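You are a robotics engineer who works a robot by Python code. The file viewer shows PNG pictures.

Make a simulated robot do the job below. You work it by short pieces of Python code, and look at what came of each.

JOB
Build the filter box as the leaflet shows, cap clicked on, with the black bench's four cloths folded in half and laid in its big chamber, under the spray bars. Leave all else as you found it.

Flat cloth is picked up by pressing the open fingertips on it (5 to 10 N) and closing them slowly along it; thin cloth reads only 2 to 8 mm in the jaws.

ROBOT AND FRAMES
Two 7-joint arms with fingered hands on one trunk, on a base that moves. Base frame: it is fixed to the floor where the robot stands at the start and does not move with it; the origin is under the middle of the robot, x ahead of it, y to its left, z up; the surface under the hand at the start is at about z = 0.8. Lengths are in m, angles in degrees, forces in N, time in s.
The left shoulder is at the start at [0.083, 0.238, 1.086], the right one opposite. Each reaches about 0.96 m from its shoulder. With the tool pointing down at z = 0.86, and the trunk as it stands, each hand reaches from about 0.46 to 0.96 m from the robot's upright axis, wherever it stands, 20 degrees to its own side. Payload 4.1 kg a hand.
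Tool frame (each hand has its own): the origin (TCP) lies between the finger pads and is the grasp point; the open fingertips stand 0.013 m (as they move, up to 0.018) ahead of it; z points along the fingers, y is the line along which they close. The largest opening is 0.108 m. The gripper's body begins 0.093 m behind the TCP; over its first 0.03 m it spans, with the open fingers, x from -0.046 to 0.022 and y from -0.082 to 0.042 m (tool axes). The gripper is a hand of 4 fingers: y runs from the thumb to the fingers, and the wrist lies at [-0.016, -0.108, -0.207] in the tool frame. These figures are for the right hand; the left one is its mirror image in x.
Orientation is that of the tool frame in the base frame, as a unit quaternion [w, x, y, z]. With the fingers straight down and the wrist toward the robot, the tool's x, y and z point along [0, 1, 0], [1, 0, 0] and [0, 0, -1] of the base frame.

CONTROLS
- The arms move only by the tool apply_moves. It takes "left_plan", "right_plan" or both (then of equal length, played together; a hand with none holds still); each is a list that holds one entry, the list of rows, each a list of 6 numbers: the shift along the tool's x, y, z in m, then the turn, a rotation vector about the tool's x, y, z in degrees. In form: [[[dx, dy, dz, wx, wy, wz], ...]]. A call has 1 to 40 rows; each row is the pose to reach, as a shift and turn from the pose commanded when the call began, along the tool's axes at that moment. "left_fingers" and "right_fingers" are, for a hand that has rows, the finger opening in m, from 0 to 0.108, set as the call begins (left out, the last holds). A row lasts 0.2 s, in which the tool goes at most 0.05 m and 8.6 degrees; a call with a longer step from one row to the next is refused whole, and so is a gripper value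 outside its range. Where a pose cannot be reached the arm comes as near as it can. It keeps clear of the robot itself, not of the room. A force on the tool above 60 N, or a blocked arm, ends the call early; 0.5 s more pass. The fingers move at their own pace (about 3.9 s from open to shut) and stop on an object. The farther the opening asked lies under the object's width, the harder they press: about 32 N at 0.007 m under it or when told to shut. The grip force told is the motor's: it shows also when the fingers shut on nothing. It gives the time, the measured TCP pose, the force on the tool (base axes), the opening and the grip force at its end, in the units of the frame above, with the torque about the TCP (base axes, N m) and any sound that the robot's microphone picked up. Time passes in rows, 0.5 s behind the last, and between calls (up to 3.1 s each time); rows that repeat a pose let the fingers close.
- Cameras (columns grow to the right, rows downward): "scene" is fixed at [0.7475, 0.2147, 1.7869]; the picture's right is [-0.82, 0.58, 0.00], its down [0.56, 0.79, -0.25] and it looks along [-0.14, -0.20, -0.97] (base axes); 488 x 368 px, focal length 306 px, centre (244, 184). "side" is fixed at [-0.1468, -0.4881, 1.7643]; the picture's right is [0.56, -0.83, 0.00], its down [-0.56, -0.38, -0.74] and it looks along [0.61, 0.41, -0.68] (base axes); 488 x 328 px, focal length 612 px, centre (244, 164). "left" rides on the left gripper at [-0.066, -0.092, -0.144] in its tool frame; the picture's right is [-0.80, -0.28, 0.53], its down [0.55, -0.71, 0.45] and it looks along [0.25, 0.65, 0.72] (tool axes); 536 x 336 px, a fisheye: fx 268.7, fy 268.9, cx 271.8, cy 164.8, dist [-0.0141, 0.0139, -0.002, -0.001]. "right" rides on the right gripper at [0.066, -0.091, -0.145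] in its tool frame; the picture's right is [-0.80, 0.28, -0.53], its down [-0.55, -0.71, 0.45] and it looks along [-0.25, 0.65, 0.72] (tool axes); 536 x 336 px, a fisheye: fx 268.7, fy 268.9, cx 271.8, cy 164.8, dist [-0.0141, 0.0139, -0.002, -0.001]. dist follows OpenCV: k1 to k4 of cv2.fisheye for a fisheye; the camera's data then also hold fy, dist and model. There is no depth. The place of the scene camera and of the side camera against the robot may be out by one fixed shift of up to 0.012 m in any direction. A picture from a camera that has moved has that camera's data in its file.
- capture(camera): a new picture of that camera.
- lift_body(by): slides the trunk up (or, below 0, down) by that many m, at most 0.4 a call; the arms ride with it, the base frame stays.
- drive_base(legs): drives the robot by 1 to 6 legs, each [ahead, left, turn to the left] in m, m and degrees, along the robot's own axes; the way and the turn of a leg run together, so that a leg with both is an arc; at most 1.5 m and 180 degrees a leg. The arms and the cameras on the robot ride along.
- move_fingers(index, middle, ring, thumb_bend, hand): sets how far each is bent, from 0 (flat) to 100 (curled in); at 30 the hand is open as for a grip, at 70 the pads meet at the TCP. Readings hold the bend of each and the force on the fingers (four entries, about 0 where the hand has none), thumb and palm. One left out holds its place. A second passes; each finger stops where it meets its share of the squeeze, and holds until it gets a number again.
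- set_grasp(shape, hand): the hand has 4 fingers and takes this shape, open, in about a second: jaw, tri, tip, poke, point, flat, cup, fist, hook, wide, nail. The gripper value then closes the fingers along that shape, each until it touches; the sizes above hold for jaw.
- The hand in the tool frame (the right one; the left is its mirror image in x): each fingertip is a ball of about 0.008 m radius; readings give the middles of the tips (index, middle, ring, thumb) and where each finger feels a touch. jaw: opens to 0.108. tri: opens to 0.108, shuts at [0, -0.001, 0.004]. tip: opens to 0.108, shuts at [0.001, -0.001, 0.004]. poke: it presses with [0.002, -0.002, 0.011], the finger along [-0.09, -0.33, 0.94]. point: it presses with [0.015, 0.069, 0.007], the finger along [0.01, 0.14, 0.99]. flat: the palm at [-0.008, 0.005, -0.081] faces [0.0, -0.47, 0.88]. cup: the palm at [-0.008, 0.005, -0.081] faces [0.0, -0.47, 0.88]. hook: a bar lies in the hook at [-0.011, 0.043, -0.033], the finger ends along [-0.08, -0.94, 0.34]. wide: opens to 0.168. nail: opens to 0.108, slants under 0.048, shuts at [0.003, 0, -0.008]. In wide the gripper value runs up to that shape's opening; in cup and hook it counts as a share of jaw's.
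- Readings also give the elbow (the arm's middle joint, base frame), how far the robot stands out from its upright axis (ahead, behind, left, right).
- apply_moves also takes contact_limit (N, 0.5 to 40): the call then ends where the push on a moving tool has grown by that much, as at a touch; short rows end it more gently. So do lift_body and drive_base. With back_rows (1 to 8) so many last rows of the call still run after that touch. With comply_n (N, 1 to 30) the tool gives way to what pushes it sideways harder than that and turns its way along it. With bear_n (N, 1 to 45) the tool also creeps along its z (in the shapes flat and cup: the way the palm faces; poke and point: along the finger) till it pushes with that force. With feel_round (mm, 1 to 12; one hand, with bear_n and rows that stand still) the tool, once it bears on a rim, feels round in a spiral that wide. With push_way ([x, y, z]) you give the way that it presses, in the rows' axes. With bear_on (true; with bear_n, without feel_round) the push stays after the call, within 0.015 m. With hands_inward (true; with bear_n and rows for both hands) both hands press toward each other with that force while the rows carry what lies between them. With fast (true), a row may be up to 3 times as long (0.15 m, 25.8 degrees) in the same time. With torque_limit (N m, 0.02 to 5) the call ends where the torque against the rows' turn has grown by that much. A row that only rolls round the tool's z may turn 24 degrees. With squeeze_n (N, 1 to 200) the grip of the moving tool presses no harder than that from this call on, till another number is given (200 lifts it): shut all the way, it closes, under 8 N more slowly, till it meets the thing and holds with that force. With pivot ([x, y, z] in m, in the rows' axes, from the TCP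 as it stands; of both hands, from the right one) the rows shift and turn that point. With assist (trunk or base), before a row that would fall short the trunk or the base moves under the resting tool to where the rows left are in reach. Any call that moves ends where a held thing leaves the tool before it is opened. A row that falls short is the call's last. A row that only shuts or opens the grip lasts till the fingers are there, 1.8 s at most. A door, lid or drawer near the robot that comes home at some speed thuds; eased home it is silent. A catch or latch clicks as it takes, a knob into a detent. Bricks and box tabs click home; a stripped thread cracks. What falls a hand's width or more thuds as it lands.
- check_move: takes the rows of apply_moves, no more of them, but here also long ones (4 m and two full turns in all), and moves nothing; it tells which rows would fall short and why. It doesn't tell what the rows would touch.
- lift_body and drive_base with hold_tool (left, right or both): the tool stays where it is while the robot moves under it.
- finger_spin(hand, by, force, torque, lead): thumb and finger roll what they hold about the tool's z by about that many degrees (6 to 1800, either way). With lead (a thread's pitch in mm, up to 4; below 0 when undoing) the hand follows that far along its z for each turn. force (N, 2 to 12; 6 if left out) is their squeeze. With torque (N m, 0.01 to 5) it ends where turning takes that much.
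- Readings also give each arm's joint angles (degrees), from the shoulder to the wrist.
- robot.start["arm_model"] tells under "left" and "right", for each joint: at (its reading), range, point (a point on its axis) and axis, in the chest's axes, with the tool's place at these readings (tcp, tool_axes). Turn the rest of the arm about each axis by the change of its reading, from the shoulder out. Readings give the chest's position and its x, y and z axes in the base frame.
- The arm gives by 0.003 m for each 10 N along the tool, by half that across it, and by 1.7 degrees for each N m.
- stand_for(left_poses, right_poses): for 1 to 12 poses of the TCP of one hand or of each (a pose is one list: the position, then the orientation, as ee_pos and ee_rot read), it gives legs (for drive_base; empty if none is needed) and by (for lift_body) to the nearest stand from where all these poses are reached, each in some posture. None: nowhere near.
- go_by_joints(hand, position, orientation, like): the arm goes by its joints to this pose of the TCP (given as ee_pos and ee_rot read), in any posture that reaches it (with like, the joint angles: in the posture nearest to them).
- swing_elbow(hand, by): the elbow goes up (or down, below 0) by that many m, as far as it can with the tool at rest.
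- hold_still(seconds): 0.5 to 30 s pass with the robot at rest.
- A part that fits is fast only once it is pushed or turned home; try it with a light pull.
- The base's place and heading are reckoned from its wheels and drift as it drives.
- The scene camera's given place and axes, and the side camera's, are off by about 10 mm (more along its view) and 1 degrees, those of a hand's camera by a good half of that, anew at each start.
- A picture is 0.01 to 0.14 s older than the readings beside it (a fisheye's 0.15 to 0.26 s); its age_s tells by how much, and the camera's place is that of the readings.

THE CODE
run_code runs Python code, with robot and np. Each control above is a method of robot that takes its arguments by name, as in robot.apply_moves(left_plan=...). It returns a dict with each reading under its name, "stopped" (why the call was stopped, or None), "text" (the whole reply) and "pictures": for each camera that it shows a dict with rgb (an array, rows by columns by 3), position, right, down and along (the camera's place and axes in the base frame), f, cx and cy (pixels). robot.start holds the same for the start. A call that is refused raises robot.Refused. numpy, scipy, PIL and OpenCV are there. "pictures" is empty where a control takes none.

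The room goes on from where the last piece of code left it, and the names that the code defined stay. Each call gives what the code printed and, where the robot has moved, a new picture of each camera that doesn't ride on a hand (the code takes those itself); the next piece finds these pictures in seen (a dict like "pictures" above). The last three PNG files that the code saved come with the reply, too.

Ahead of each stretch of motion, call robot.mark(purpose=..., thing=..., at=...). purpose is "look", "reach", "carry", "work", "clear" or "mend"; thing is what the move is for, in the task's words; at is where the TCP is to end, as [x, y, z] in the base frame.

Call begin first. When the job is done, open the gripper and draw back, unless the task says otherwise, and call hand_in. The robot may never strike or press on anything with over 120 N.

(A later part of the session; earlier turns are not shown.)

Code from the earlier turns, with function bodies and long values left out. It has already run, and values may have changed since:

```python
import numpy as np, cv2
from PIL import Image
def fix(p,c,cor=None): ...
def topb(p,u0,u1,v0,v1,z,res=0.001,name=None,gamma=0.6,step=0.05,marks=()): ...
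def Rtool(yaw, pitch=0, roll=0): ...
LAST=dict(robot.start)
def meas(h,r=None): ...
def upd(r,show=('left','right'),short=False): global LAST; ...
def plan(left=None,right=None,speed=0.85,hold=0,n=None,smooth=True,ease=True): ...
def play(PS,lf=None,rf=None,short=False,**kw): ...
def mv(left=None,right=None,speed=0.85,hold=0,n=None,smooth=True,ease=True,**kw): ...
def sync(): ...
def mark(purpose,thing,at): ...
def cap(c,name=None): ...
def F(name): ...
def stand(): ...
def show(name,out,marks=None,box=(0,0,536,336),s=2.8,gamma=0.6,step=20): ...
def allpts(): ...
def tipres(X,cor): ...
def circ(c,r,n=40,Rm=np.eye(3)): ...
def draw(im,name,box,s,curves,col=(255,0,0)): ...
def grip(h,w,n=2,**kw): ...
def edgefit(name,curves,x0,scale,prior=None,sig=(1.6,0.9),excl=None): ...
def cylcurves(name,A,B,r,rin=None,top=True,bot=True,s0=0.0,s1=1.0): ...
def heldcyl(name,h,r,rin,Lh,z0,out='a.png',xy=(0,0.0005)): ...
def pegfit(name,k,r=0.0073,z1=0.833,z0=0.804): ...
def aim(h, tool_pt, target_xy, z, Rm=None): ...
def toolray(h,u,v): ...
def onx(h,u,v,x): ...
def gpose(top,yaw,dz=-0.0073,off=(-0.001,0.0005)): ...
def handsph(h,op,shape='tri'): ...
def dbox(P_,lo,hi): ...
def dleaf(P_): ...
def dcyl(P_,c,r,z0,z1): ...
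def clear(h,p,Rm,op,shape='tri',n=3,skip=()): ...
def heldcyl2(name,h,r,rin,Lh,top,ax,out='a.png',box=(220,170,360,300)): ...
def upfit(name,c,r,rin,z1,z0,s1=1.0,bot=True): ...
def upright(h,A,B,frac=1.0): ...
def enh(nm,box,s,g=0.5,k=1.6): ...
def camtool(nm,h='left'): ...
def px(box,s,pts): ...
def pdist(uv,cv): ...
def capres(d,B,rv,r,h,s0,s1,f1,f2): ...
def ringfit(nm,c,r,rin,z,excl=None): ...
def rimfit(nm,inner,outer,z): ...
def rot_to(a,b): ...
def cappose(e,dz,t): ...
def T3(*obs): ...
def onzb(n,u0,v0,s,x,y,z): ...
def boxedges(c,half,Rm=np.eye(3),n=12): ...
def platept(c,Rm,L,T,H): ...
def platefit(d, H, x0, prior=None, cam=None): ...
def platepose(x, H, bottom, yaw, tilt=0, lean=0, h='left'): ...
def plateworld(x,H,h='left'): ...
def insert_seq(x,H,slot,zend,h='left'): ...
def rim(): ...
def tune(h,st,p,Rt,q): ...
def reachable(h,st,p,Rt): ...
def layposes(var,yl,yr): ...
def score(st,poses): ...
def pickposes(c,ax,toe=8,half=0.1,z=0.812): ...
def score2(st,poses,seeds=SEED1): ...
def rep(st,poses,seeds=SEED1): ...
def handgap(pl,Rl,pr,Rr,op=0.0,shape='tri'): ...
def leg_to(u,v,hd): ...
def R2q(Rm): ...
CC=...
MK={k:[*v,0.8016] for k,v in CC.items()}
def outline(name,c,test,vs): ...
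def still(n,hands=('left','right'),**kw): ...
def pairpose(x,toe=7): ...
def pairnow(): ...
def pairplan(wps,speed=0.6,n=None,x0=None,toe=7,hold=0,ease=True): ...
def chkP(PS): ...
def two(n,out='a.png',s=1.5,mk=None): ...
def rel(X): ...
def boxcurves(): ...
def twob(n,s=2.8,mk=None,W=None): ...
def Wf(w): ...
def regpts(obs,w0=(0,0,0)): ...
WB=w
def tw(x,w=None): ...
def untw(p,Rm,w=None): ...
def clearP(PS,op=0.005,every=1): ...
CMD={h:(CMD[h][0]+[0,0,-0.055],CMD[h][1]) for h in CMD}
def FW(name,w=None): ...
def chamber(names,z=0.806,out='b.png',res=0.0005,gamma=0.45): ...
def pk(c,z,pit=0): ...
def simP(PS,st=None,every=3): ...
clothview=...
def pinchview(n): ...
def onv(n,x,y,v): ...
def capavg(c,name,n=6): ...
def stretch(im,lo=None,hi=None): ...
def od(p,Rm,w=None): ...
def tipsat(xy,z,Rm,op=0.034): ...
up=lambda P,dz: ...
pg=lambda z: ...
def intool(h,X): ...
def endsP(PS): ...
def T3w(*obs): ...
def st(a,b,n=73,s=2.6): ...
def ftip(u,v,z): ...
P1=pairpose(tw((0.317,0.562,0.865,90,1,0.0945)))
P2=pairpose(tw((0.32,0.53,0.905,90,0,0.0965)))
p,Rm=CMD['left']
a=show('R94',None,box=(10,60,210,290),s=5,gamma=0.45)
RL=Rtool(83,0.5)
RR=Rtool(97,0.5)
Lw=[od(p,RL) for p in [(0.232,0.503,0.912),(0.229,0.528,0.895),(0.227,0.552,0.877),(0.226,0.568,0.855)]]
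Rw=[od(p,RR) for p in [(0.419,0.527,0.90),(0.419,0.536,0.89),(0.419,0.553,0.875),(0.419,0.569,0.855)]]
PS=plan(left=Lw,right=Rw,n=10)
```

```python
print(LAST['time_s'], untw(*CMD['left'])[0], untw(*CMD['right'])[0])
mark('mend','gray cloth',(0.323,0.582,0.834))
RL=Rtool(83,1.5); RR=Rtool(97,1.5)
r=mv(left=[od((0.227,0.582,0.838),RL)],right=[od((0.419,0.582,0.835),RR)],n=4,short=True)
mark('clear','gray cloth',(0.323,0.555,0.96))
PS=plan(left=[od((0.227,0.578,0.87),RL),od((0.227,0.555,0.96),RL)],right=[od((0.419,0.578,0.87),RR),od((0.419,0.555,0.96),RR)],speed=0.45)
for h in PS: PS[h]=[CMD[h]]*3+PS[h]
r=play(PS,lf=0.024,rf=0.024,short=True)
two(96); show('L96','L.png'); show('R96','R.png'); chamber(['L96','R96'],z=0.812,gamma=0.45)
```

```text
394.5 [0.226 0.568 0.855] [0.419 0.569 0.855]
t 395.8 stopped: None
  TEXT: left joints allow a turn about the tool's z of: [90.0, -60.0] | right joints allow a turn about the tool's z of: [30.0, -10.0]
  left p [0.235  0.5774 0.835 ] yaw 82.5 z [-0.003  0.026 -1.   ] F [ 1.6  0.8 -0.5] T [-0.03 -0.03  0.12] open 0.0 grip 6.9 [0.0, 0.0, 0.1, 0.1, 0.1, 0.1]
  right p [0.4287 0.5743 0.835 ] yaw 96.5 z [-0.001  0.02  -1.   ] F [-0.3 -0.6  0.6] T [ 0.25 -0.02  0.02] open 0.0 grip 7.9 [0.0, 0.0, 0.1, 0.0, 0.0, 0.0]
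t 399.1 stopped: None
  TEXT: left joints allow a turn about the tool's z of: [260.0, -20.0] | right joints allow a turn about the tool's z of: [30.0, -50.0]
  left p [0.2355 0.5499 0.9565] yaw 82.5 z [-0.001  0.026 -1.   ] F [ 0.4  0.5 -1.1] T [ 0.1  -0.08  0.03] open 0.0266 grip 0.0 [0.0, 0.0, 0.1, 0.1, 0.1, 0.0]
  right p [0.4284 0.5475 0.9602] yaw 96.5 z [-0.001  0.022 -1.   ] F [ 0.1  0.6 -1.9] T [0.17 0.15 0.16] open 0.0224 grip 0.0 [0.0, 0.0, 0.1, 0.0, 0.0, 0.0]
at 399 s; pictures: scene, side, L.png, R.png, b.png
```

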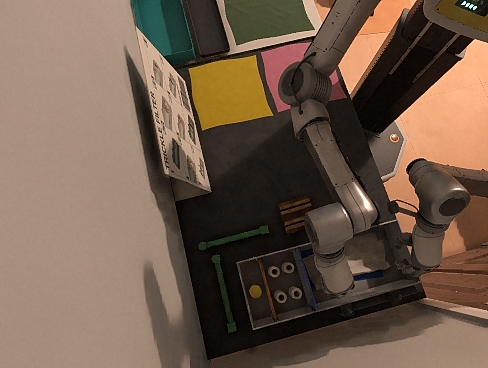

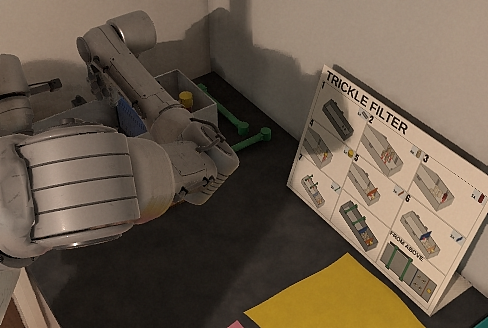

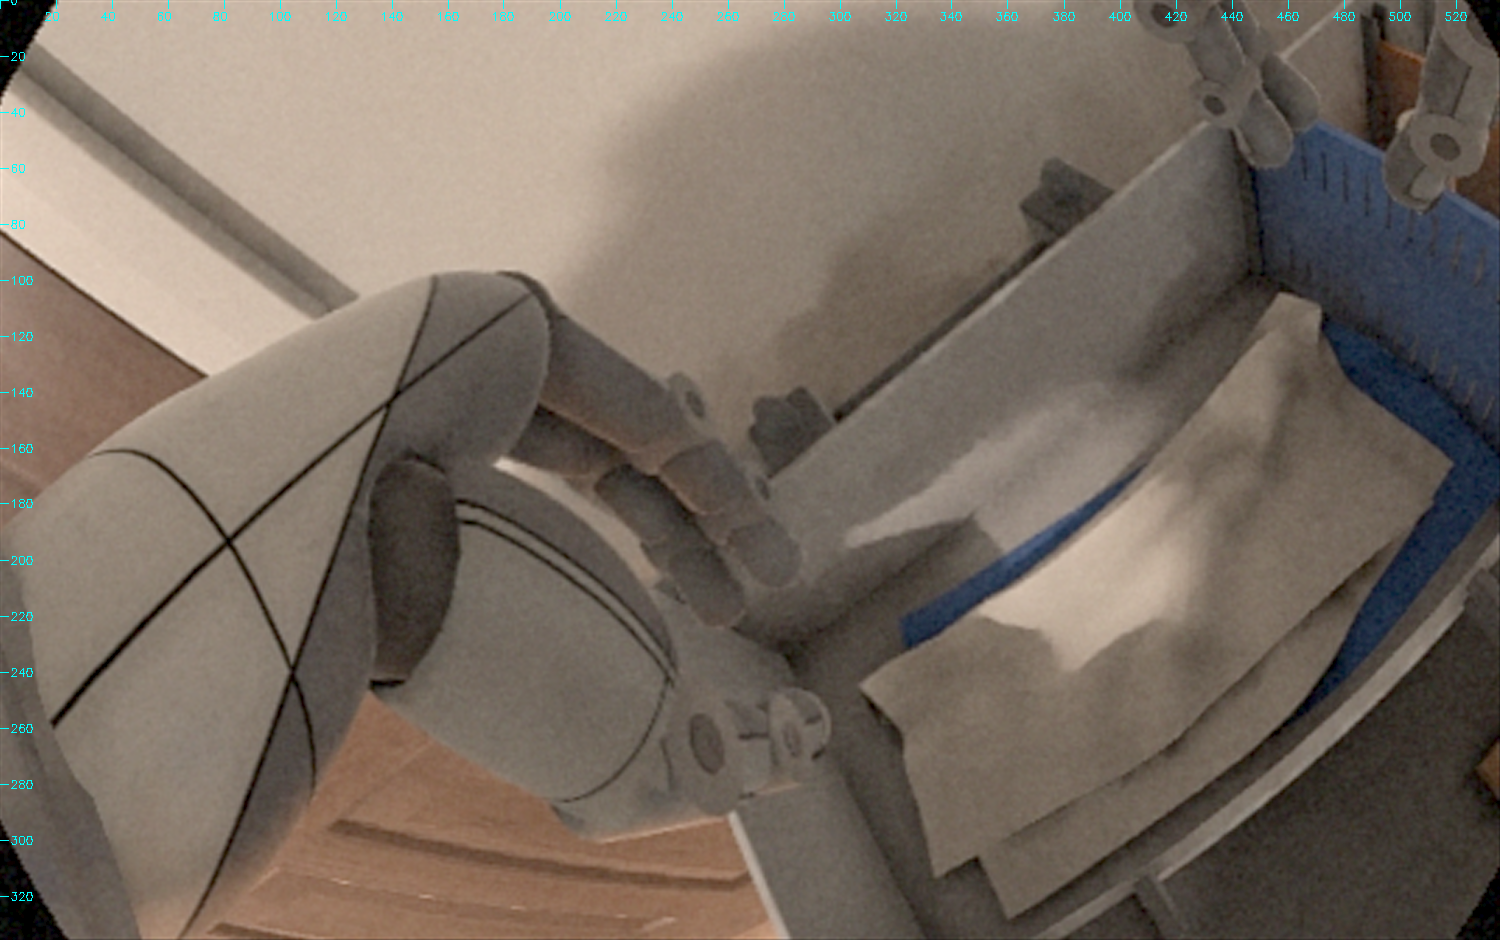

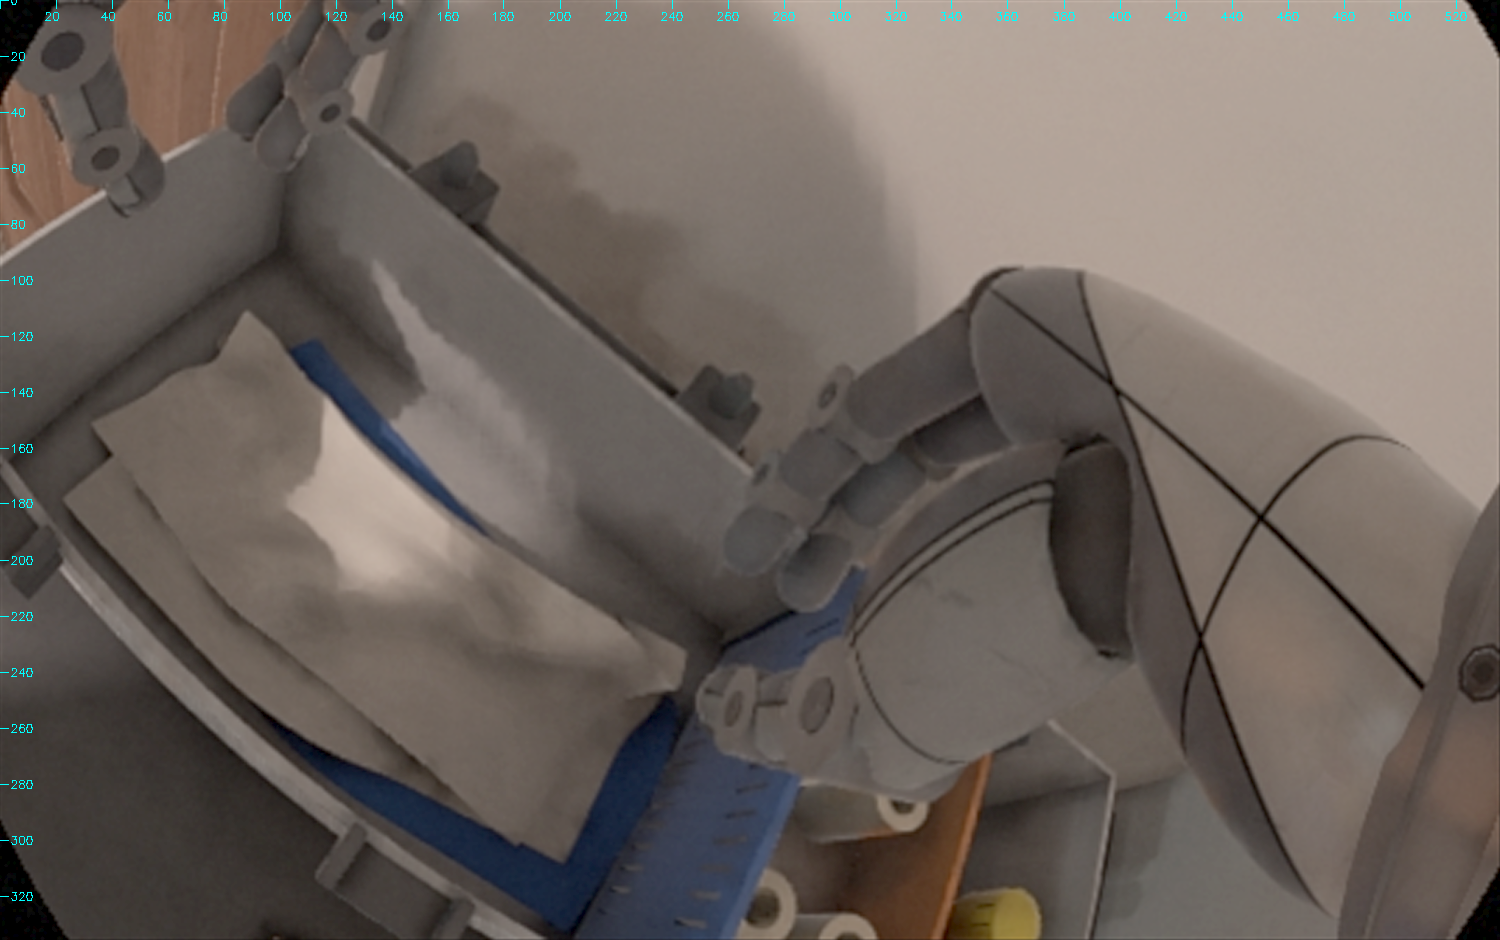

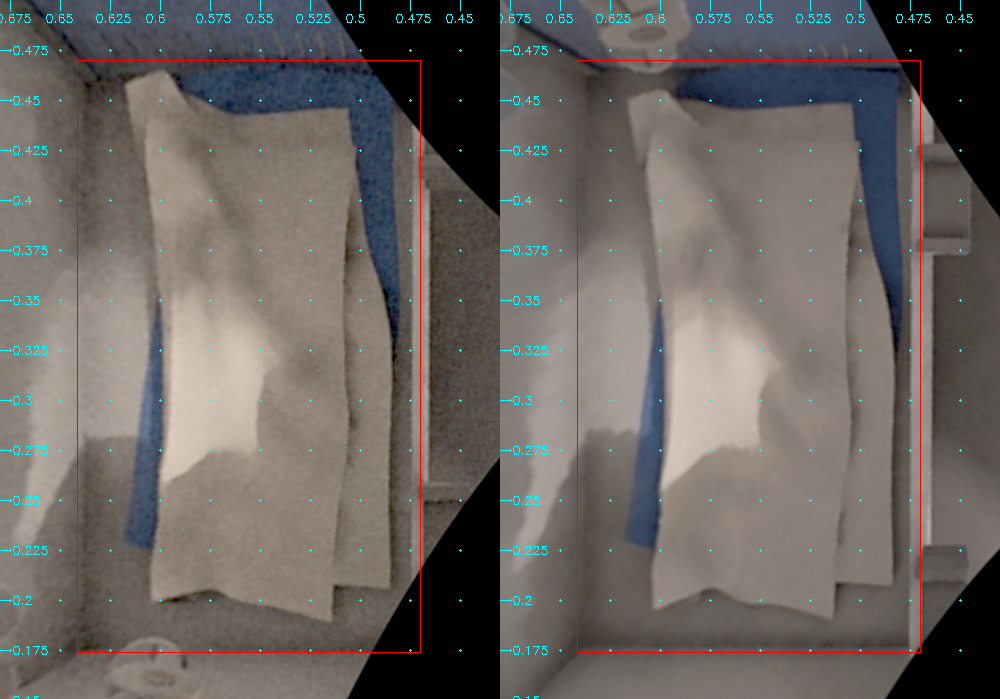

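```python
print({k:LAST[k] for k in LAST if 'stands' in k or 'robot' in k or 'trunk' in k or 'chest' in k})
st=stand(); print(st)
def PP(xs):
    return {h:[pairpose(x)[h] for x in xs] for h in ('left','right')}
for c in ('pink','yellow'):
  for hd in (-20,-10,0,10):
    for lift in (0.265,0.32):
        m,o=score2((st[0],st[1],hd,lift),PP([pk(c,0.82),pk(c,1.0)]))
        print(c,hd,lift,round(m,1), None if o is None else {h:round(o[h][0],1) for h in o})
capavg('scene','S96',4)
topb(F('S96'),0.0,0.8,-0.45,0.35,0.80,0.0008,'b.png',gamma=0.6,step=0.05,marks=[CC[k] for k in CC if k[0] in 'py'])
```

```text
{'trunk travel left (down, up)': [-0.853, 0.087], 'robot x, y, heading': [-0.0919, 0.0351, 30.5], 'stands out': [0.82, 0.29, 0.38, 0.4], 'chest position': [-0.0873, 0.0375, 1.3459], 'chest axes': [[0.8601, 0.5101, -0.0046], [-0.5102, 0.8601, 0.0002], [0.004, 0.0021, 1.0]]}
(np.float64(-0.09837427344991673), np.float64(0.00034974733881461387), 51.2, 0.2644000000000002)
pink -20 0.265 0.0 {'left': np.float64(3.0), 'right': np.float64(0.0)}
pink -20 0.32 5.6 {'left': np.float64(8.3), 'right': np.float64(5.6)}
pink -10 0.265 -3.8 {'left': np.float64(8.0), 'right': np.float64(-3.8)}
pink -10 0.32 0.8 {'left': np.float64(12.8), 'right': np.float64(0.8)}
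pink 0 0.265 -8.5 {'left': np.float64(8.8), 'right': np.float64(-8.5)}
pink 0 0.32 -18.5 {'left': np.float64(17.2), 'right': np.float64(-18.5)}
pink 10 0.265 -99 None
pink 10 0.32 -6.7 {'left': np.float64(17.3), 'right': np.float64(-6.7)}
yellow -20 0.265 19.5 {'left': np.float64(19.5), 'right': np.float64(38.9)}
yellow -20 0.32 26.1 {'left': np.float64(26.1), 'right': np.float64(34.9)}
yellow -10 0.265 23.7 {'left': np.float64(23.7), 'right': np.float64(34.9)}
yellow -10 0.32 29.4 {'left': np.float64(29.4), 'right': np.float64(40.4)}
yellow 0 0.265 27.0 {'left': np.float64(29.5), 'right': np.float64(27.0)}
yellow 0 0.32 31.8 {'left': np.float64(31.8), 'right': np.float64(32.6)}
yellow 10 0.265 20.0 {'left': np.float64(26.6), 'right': np.float64(20.0)}
yellow 10 0.32 22.7 {'left': np.float64(22.7), 'right': np.float64(25.8)}
at 399 s; pictures: b.png
```

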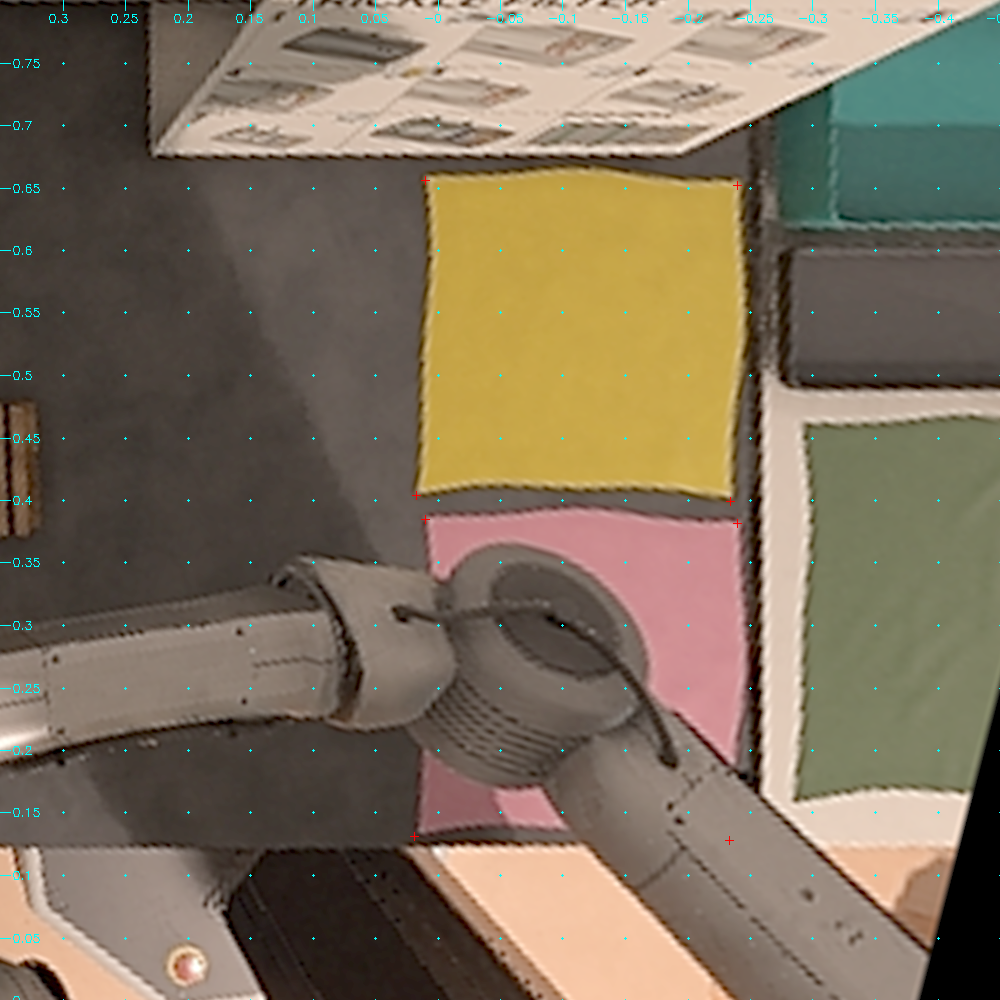

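```python
import itertools
for u,v in ((-0.098,0),(-0.15,0),(-0.2,0)):
  for hd in (-20,-10,0):
    row=[]
    for lift in (0.265,0.32):
        m,o=score2((u,v,hd,lift),PP([pk('pink',0.82),pk('pink',0.9)]))
        row.append(None if o is None else {h:round(float(o[h][0]),1) for h in o})
    print(u,v,hd,row)
rep((-0.098,0,-15,0.265),PP([pk('pink',0.82)]))
rep((-0.17,0,-10,0.265),PP([pk('pink',0.82)]))
im=cap('scene')['rgb']; Image.fromarray(im).resize((1464,1104),Image.BICUBIC).save('a.png')
```

```text
-0.098 0 -20 [{'left': 13.7, 'right': 11.8}, {'left': 21.4, 'right': 20.2}]
-0.098 0 -10 [{'left': 17.9, 'right': 7.4}, {'left': 25.3, 'right': 16.2}]
-0.098 0 0 [{'left': 22.1, 'right': 3.8}, {'left': 29.3, 'right': 13.1}]
-0.15 0 -20 [{'left': 15.8, 'right': 18.0}, {'left': 23.4, 'right': 26.1}]
-0.15 0 -10 [{'left': 20.6, 'right': 12.7}, {'left': 27.9, 'right': 21.1}]
-0.15 0 0 [{'left': 23.1, 'right': 8.2}, {'left': 31.9, 'right': 17.1}]
-0.2 0 -20 [{'left': 18.8, 'right': 24.7}, {'left': 26.3, 'right': 32.6}]
-0.2 0 -10 [{'left': 23.0, 'right': 18.8}, {'left': 31.4, 'right': 26.9}]
-0.2 0 0 [{'left': 24.0, 'right': 13.5}, {'left': 33.0, 'right': 21.9}]
   (-0.098, 0, -15, 0.265) left marg 27 [-11.  15. -57. 117. -33. -80.  62.] sh [0.03 0.21 1.35] elb [-0.01  0.3   0.97] wr [0.15 0.01 1.03]
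   (-0.098, 0, -15, 0.265) right marg 22 [ -2.  32. -55. 122.  -9. -65.  45.] sh [-0.09 -0.25  1.35] elb [-0.13 -0.43  1.01] wr [ 0.15 -0.24  1.03]
   (-0.17, 0, -10, 0.265) left marg 33 [  1.  15. -56. 111. -23. -80.  60.] sh [-0.06  0.22  1.35] elb [-0.02  0.29  0.97] wr [0.15 0.01 1.03]
   (-0.17, 0, -10, 0.265) right marg 27 [  3.  32. -51. 117.  -4. -65.  47.] sh [-0.14 -0.25  1.35] elb [-0.13 -0.43  1.01] wr [ 0.15 -0.24  1.03]
at 399 s; pictures: a.png
```

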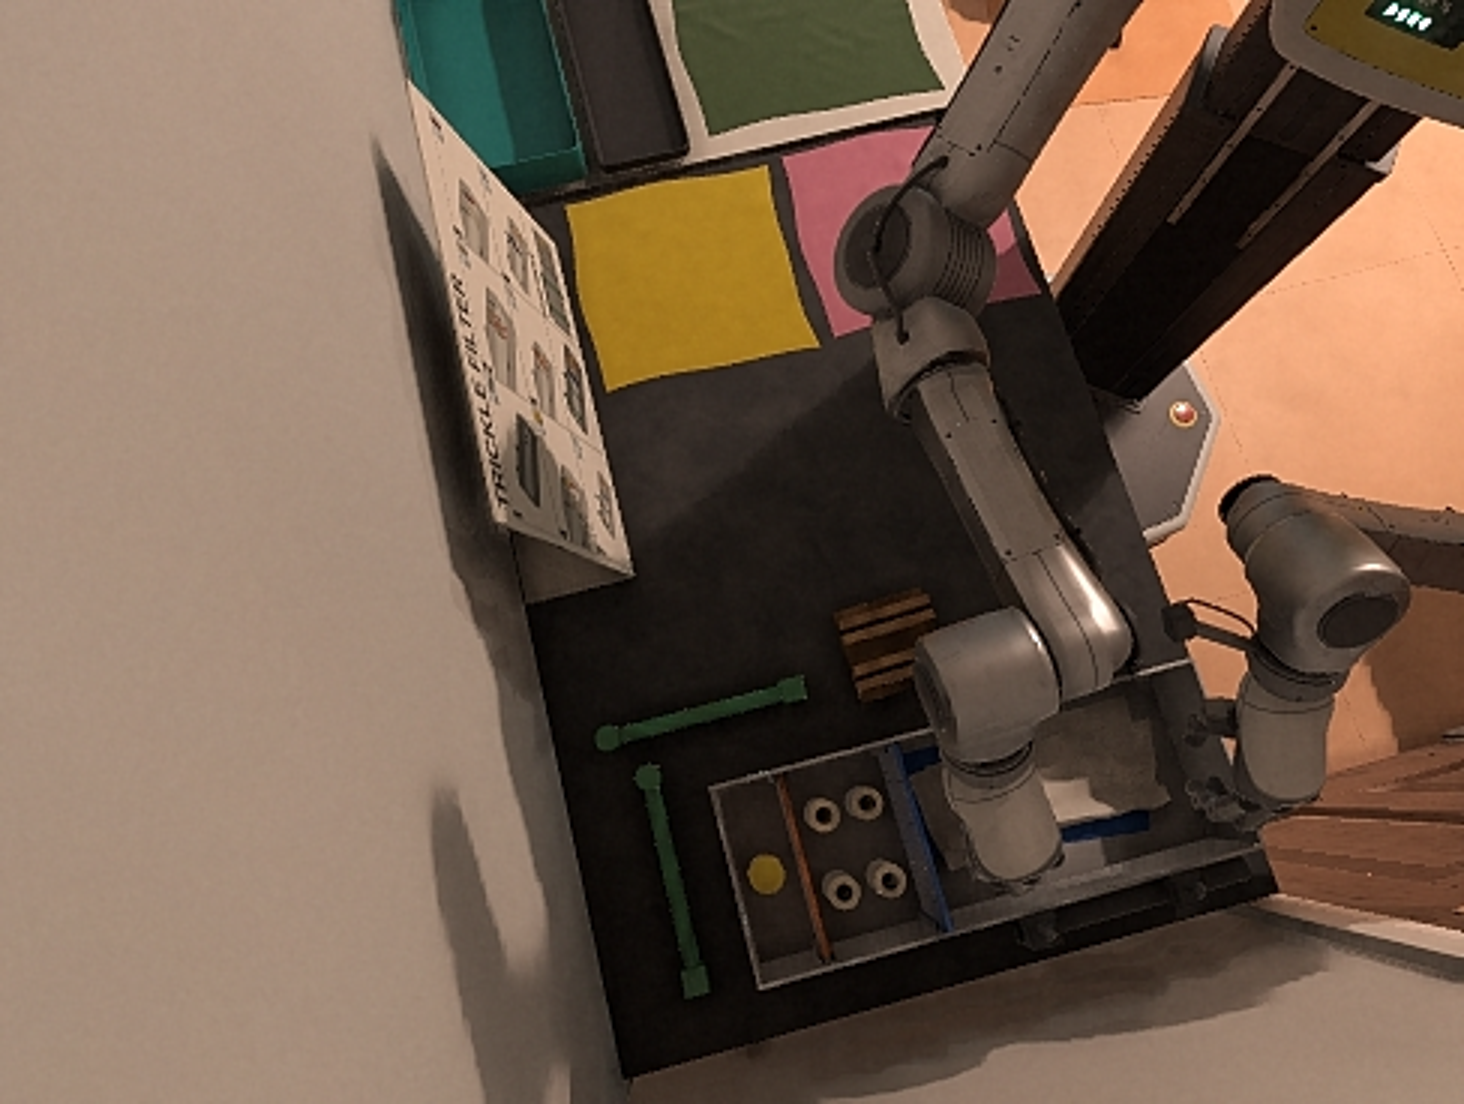

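```python
def rotpair(x,dh,st=None):
    st=st or stand(); c=np.array(st[:2]); a=np.radians(dh); Rz=np.array([[np.cos(a),-np.sin(a)],[np.sin(a),np.cos(a)]])
    p=c+Rz@(np.array(x[:2])-c); return (p[0],p[1],x[2],x[3]+dh,x[4],x[5])
tgt=(0.32,-0.118,0.955,-1.8,0,0.0965)
x1=rotpair(tgt,51.2+15); print(np.round(x1,3))
PS=pairplan([(0.29,0.48,0.965,84,0,0.0965),x1],speed=0.8)
clearP(PS,0.045); simP(PS,every=3); chkP(PS)
```

```text
[ 0.179  0.335  0.955 64.4    0.     0.096]
left 0 [0.23  0.539 0.961] err 0.000 0.0 marg 9 [  41.   21.  -57.  101.    7. -106.   92.] elb [-0.13  0.47  1.08]
left 3 [0.18  0.473 0.965] err 0.000 0.0 marg 4 [  34.   23.  -60.  117.    3. -111.   90.] elb [-0.17  0.46  1.06]
left 6 [0.126 0.412 0.962] err 0.000 0.0 marg 3 [  25.   26.  -64.  129.   -4. -112.   84.] elb [-0.22  0.43  1.03]
left 9 [0.092 0.377 0.955] err 0.000 0.0 marg 6 [  17.   26.  -65.  135.  -11. -109.   74.] elb [-0.27  0.39  1.01]
right 0 [0.422 0.535 0.961] err 0.000 0.0 marg 45 [ 45.  22. -37.  80.  45. -65.  -1.] elb [0.39 0.09 1.12]
right 3 [0.371 0.445 0.965] err 0.000 0.0 marg 39 [ 34.  29. -41. 105.  35. -71.  19.] elb [0.4  0.01 1.08]
right 6 [0.31  0.352 0.962] err 0.000 0.0 marg 19 [ 23.  33. -47. 125.  20. -80.  38.] elb [ 0.38 -0.07  1.05]
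right 9 [0.266 0.294 0.955] err 0.000 0.0 marg 9 [ 16.  34. -53. 135.   6. -87.  48.] elb [ 0.36 -0.11  1.03]
10 rows: every row is in reach
left
at 399 s; pictures: scene, side
```

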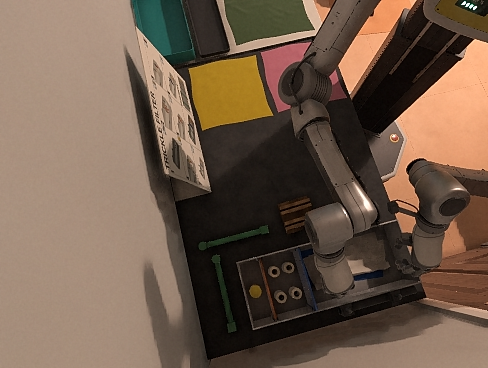

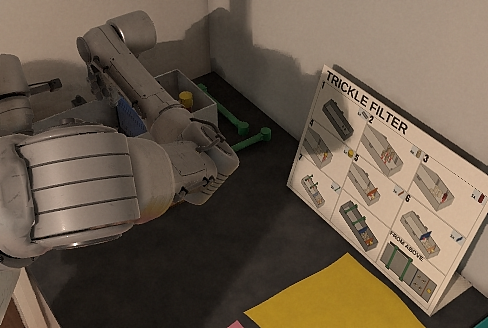

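```python
mark('reach','pink cloth',(0.258,-0.118,0.82))
tgt=(0.31,-0.118,0.935,-1.8,7,0.0965)
x1=rotpair(tgt,51.2+15)
PS=pairplan([(0.285,0.47,0.96,82,6,0.0965),x1],speed=0.8)
clearP(PS,0.045)
r=play(PS,lf=0.044,rf=0.044,short=True)
r=robot.drive_base(legs=[[0,0,-66.2]]); upd(r); sync(); print(stand(), pairnow())
two(97); twob(97,mk=MK)
```

```text
t 401.7 stopped: None
  TEXT: left joints allow a turn about the tool's z of: [130.0, -40.0] | right joints allow a turn about the tool's z of: [30.0, -310.0]
  left p [0.0863 0.3688 0.9328] yaw 57.1 z [ 0.053  0.119 -0.992] F [ 0.1  0.3 -1.7] T [ 0.17 -0.26  0.07] open 0.0441 grip 0.0 [0.0, 0.0, 0.0, 0.0, 0.1, 0.0]
  right p [0.2612 0.2842 0.9361] yaw 71.3 z [ 0.06   0.115 -0.992] F [0.7 1.6 0.7] T [-0.14  0.22  0.13] open 0.0441 grip 0.1 [0.0, 0.0, 0.1, 0.0, 0.0, 0.1]
t 404.8 stopped: None
  left p [ 0.3139 -0.0066  0.933 ] yaw -7.0 z [ 0.13   0.004 -0.991] F [ 0.5  0.3 -1.6] T [-0.18 -0.22  0.05] open 0.0441 grip 0.0 [0.0, 0.0, 0.0, 0.0, 0.0, 0.0]
    q [25.5, 33.1, -82.7, 133.7, -16.5, -107.4, 90.9] elbow [0.231 0.345 1.047] tips [[-0.0088, 0.03, 0.004], [0.0093, 0.0289, 0.0043], [0.0269, -0.0064, -0.0603], [0.0013, -0.0296, 0.0027]] chest z 1.3456
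  right p [ 0.3138 -0.2008  0.9356] yaw 7.2 z [ 0.128 -0.    -0.992] F [0.9 0.1 0.2] T [0.14 0.11 0.14] open 0.0441 grip 0.1 [0.1, 0.1, 0.1, 0.1, 0.0, 0.0]
    q [-0.7, 20.3, -42.8, 133.2, -7.0, -79.3, 28.2] elbow [-0.09  -0.363  0.979] tips [[0.0096, 0.0296, 0.004], [-0.0094, 0.0292, 0.0033], [-0.0267, -0.0076, -0.0604], [-0.0017, -0.0304, 0.0026]] chest z 1.3456
(np.float64(-0.09765091432535443), np.float64(0.0012644886010917985), -12.400000000000002, 0.2641) [ 0.31386744 -0.10370023  0.9343     -0.0113928   6.91875825  0.09713565]
at 405 s; pictures: scene, side, a.png, L.png, R.png
```

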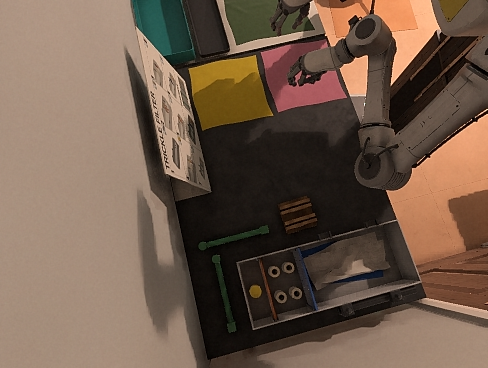

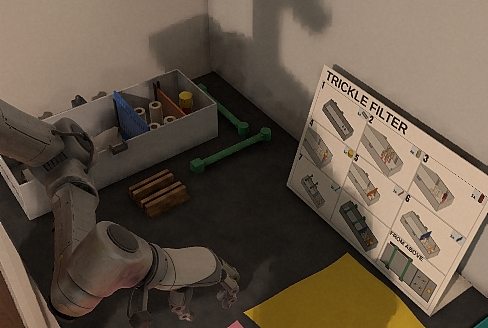

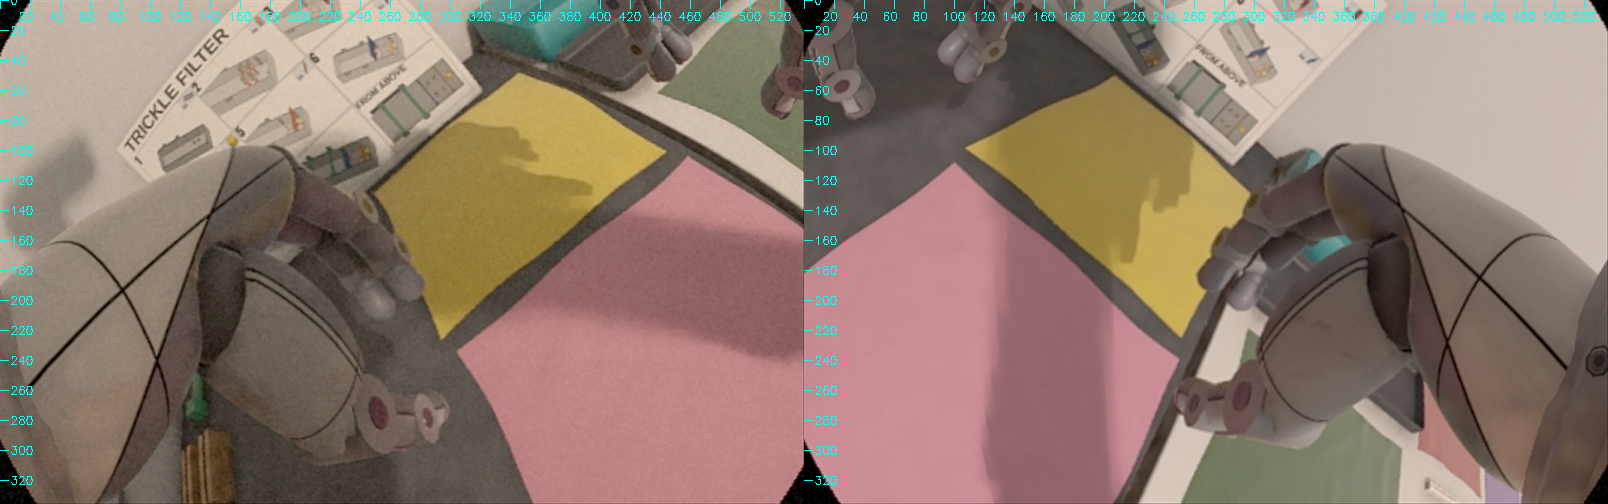

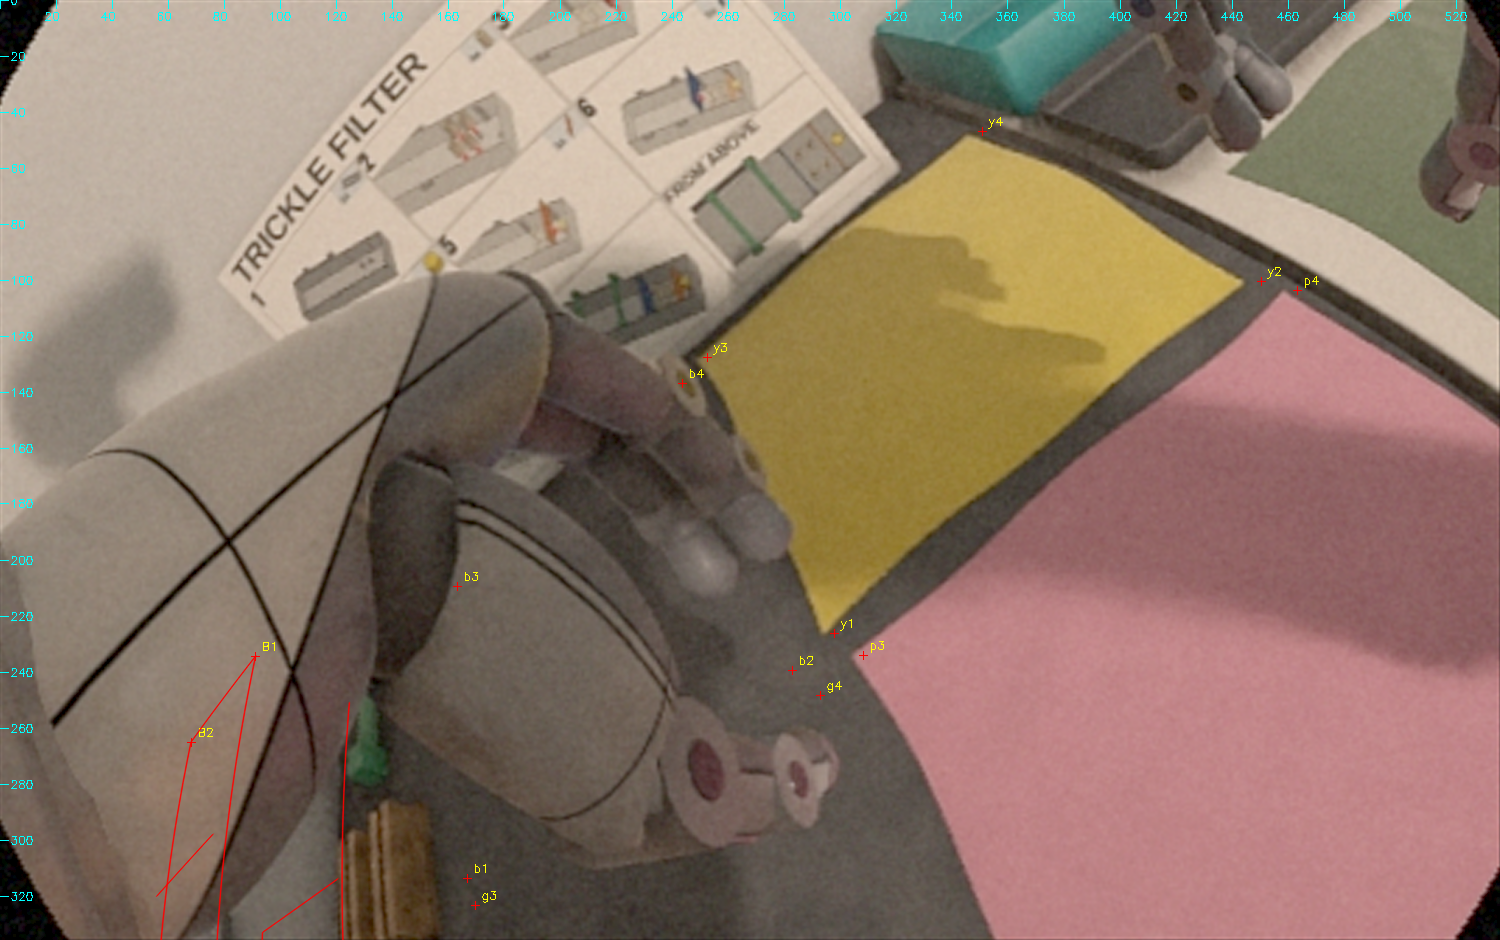

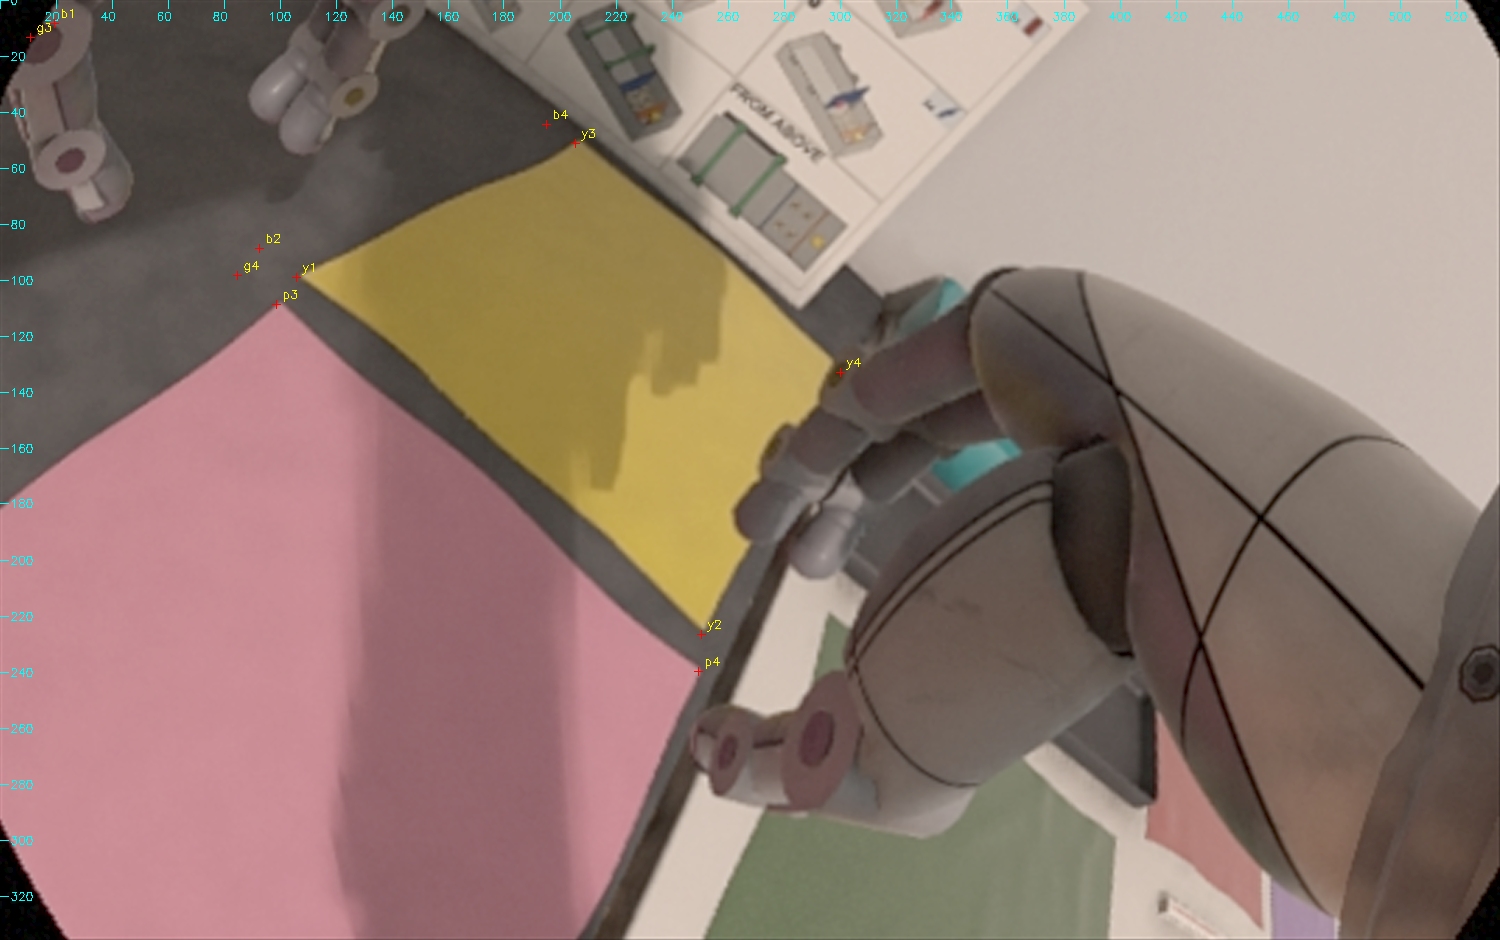

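```python
oL=[('L97',MK[k],2.8,*p) for k,p in {'y1':(824,636),'p3':(852,657),'y2':(1245,283),'p4':(1284,291),'y4':(969,135),'y3':(694,360)}.items()]
oR=[('R97',MK[k],2.8,*p) for k,p in {'y1':(299,277),'p3':(282,304),'y3':(580,140),'y2':(707,630),'p4':(700,668)}.items()]
wl=regpts(oL); wr=regpts(oR); w=regpts(oL+oR)
for k,a,b in (('y1',(824,636),(299,277)),('p3',(852,657),(282,304)),('y2',(1245,283),(707,630)),('p4',(1284,291),(700,668))):
    print(k,MK[k],T3(('L97',0,0,2.8,*a),('R97',0,0,2.8,*b)), onzb('L97',0,0,2.8,*a,0.8016), onzb('R97',0,0,2.8,*b,0.8016))
WB_old=WB; WB=w
capavg('scene','S97',4)
topb(F('S97'),0.1,0.42,-0.28,0.05,0.8016,0.0004,'b.png',gamma=0.6,step=0.025,marks=[CC[k] for k in CC if k[0] in 'p']+[pairpose(pk('pink',0.82))[h][0][:2] for h in ('left','right')])
PS=pairplan([tw((0.262,-0.118,0.86,-1.8,2,0.0965)),tw(pk('pink',0.8195))],speed=0.6); simP(PS,every=2); chkP(PS)
```

```text
W [-0.004   0.004   0.6804] res [-0.3 -0.2 -0.   0.1  0.3 -0.2 -0.6 -0.   0.1  0.3  1.3  0.9]
W [ 0.0018 -0.0011  0.076 ] res [ 0.6 -0.4 -0.3 -0.3 -0.9  0.9 -0.6  0.3  0.7 -0.1]
W [-0.0027  0.0014  0.5371] res [ 1.5 -1.5  1.8 -1.3  2.  -1.3  1.1 -1.1  1.6 -0.7  2.6 -0.3 -1.  -1.7
 -1.8 -1.6 -2.9 -0.6 -2.  -2.2 -0.6 -2.5]
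y1 [0.404, 0.0173, 0.8016] (array([0.4206, 0.0284, 0.7822]), 0.0) [0.4058 0.0221 0.8016] [0.4054 0.0163 0.8016]
p3 [0.385, 0.0102, 0.8016] (array([0.4029, 0.0215, 0.7798]), 0.1) [0.3875 0.0149 0.8016] [0.3875 0.0086 0.8016]
y2 [0.399, -0.2337, 0.8016] (array([ 0.4222, -0.2434,  0.7774]), 0.3) [ 0.4044 -0.2282  0.8016] [ 0.4028 -0.2353  0.8016]
p4 [0.3813, -0.24, 0.8016] (array([ 0.3961, -0.2461,  0.7853]), 0.6) [ 0.3861 -0.2357  0.8016] [ 0.3834 -0.2402  0.8016]
left 0 [ 0.307 -0.009  0.928] err 0.000 0.0 marg 9 [  22.   31.  -80.  132.  -18. -106.   87.] elb [0.21 0.34 1.03]
left 2 [ 0.28  -0.018  0.893] err 0.000 0.0 marg 14 [  13.   27.  -78.  128.  -23. -101.   82.] elb [0.15 0.34 1.  ]
left 4 [ 0.265 -0.021  0.845] err 0.000 0.0 marg 22 [  7.  25. -74. 121. -25. -93.  79.] elb [0.11 0.34 0.99]
left 6 [ 0.264 -0.021  0.819] err 0.000 0.0 marg 27 [  3.  23. -71. 117. -26. -87.  77.] elb [0.08 0.33 0.98]
right 0 [ 0.306 -0.203  0.928] err 0.000 0.0 marg 11 [ -2.  22. -43. 133.  -7. -78.  30.] elb [-0.1  -0.37  0.98]
right 2 [ 0.277 -0.211  0.893] err 0.000 0.0 marg 12 [ -6.  26. -45. 132.  -8. -74.  33.] elb [-0.13 -0.39  0.99]
right 4 [ 0.261 -0.214  0.845] err 0.000 0.0 marg 18 [ -8.  28. -47. 126.  -9. -68.  36.] elb [-0.15 -0.39  1.  ]
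right 6 [ 0.259 -0.214  0.819] err 0.000 0.0 marg 22 [ -7.  29. -48. 122.  -9. -65.  38.] elb [-0.14 -0.4   1.  ]
7 rows: every row is in reach
left
at 405 s; pictures: scene, side, b.png
```

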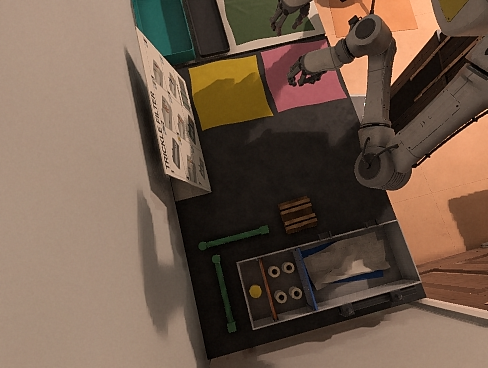

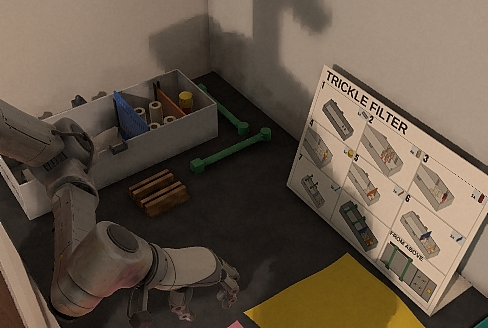

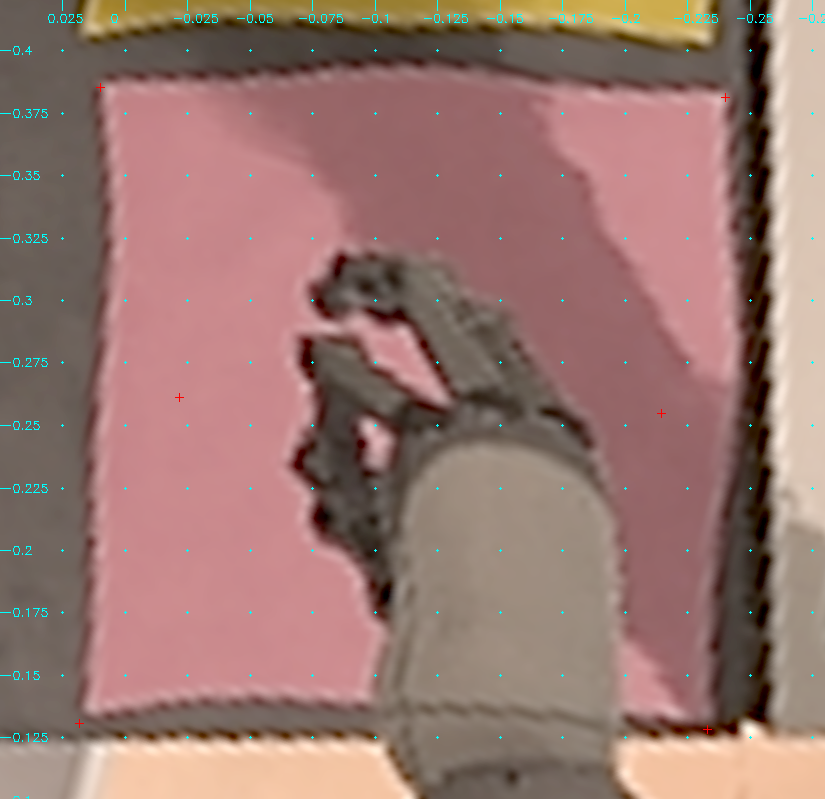

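```python
mark('reach','pink cloth',(0.258,-0.118,0.815))
PS=pairplan([tw((0.262,-0.118,0.86,-1.8,2,0.0965)),tw(pk('pink',0.8195))],speed=0.6)
r=play(PS,short=True)
r=still(4,bear_n=6)
two(98); clothview(98,'pink')
print([untw(*meas(h))[0].round(4) for h in ('left','right')])
```

```text
t 407.2 stopped: None
  TEXT: left joints allow a turn about the tool's z of: [250.0, -50.0] | right joints allow a turn about the tool's z of: [30.0, -310.0]
  left p [ 0.264  -0.0202  0.8198] yaw -8.1 z [ 0.012 -0.002 -1.   ] F [ 0.9 -0.3 -0.2] T [-0.07  0.03  0.05] open 0.0441 grip 0.2 [0.0, 0.0, 0.1, 0.0, 0.1, 0.0]
  right p [ 0.2602 -0.2139  0.8187] yaw 6.0 z [ 0.011  0.003 -1.   ] F [-0.1  0.5  0.7] T [-0.   -0.02  0.06] open 0.0441 grip 0.0 [0.0, 0.1, 0.0, 0.1, 0.1, 0.0]
t 408.4 stopped: None
  TEXT: left joints allow a turn about the tool's z of: [250.0, -50.0] | right joints allow a turn about the tool's z of: [30.0, -310.0]
  left p [ 0.2637 -0.0202  0.813 ] yaw -8.2 z [ 0.01  -0.003 -1.   ] F [1.2 1.4 5.2] T [-0.01  0.16 -0.08] open 0.0448 grip 0.0 [0.0, 0.0, 0.0, 0.0, 0.0, 0.0]
    q [18.9, 30.7, -87.9, 118.7, -18.2, -92.9, 97.4] elbow [0.185 0.347 1.022] tips [[-0.0088, 0.03, 0.004], [0.0093, 0.0289, 0.0043], [0.0269, -0.0064, -0.0603], [0.0013, -0.0296, 0.0027]] chest z 1.346
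  right p [ 0.2609 -0.2141  0.8142] yaw 6.0 z [ 0.011  0.003 -1.   ] F [0.1 0.1 2.6] T [0.02 0.11 0.1 ] open 0.0441 grip 0.1 [0.0, 0.1, 0.0, 0.0, 0.0, 0.1]
    q [-10.6, 22.6, -43.1, 121.2, -8.3, -64.3, 29.3] elbow [-0.162 -0.361  0.987] tips [[0.0096, 0.0296, 0.004], [-0.0094, 0.0292, 0.0033], [-0.0267, -0.0076, -0.0604], [-0.0017, -0.0304, 0.0026]] chest z 1.346
[array([ 0.261, -0.021,  0.813]), array([ 0.2564, -0.2149,  0.8142])]
at 408 s; pictures: scene, side, a.png, b.png
```

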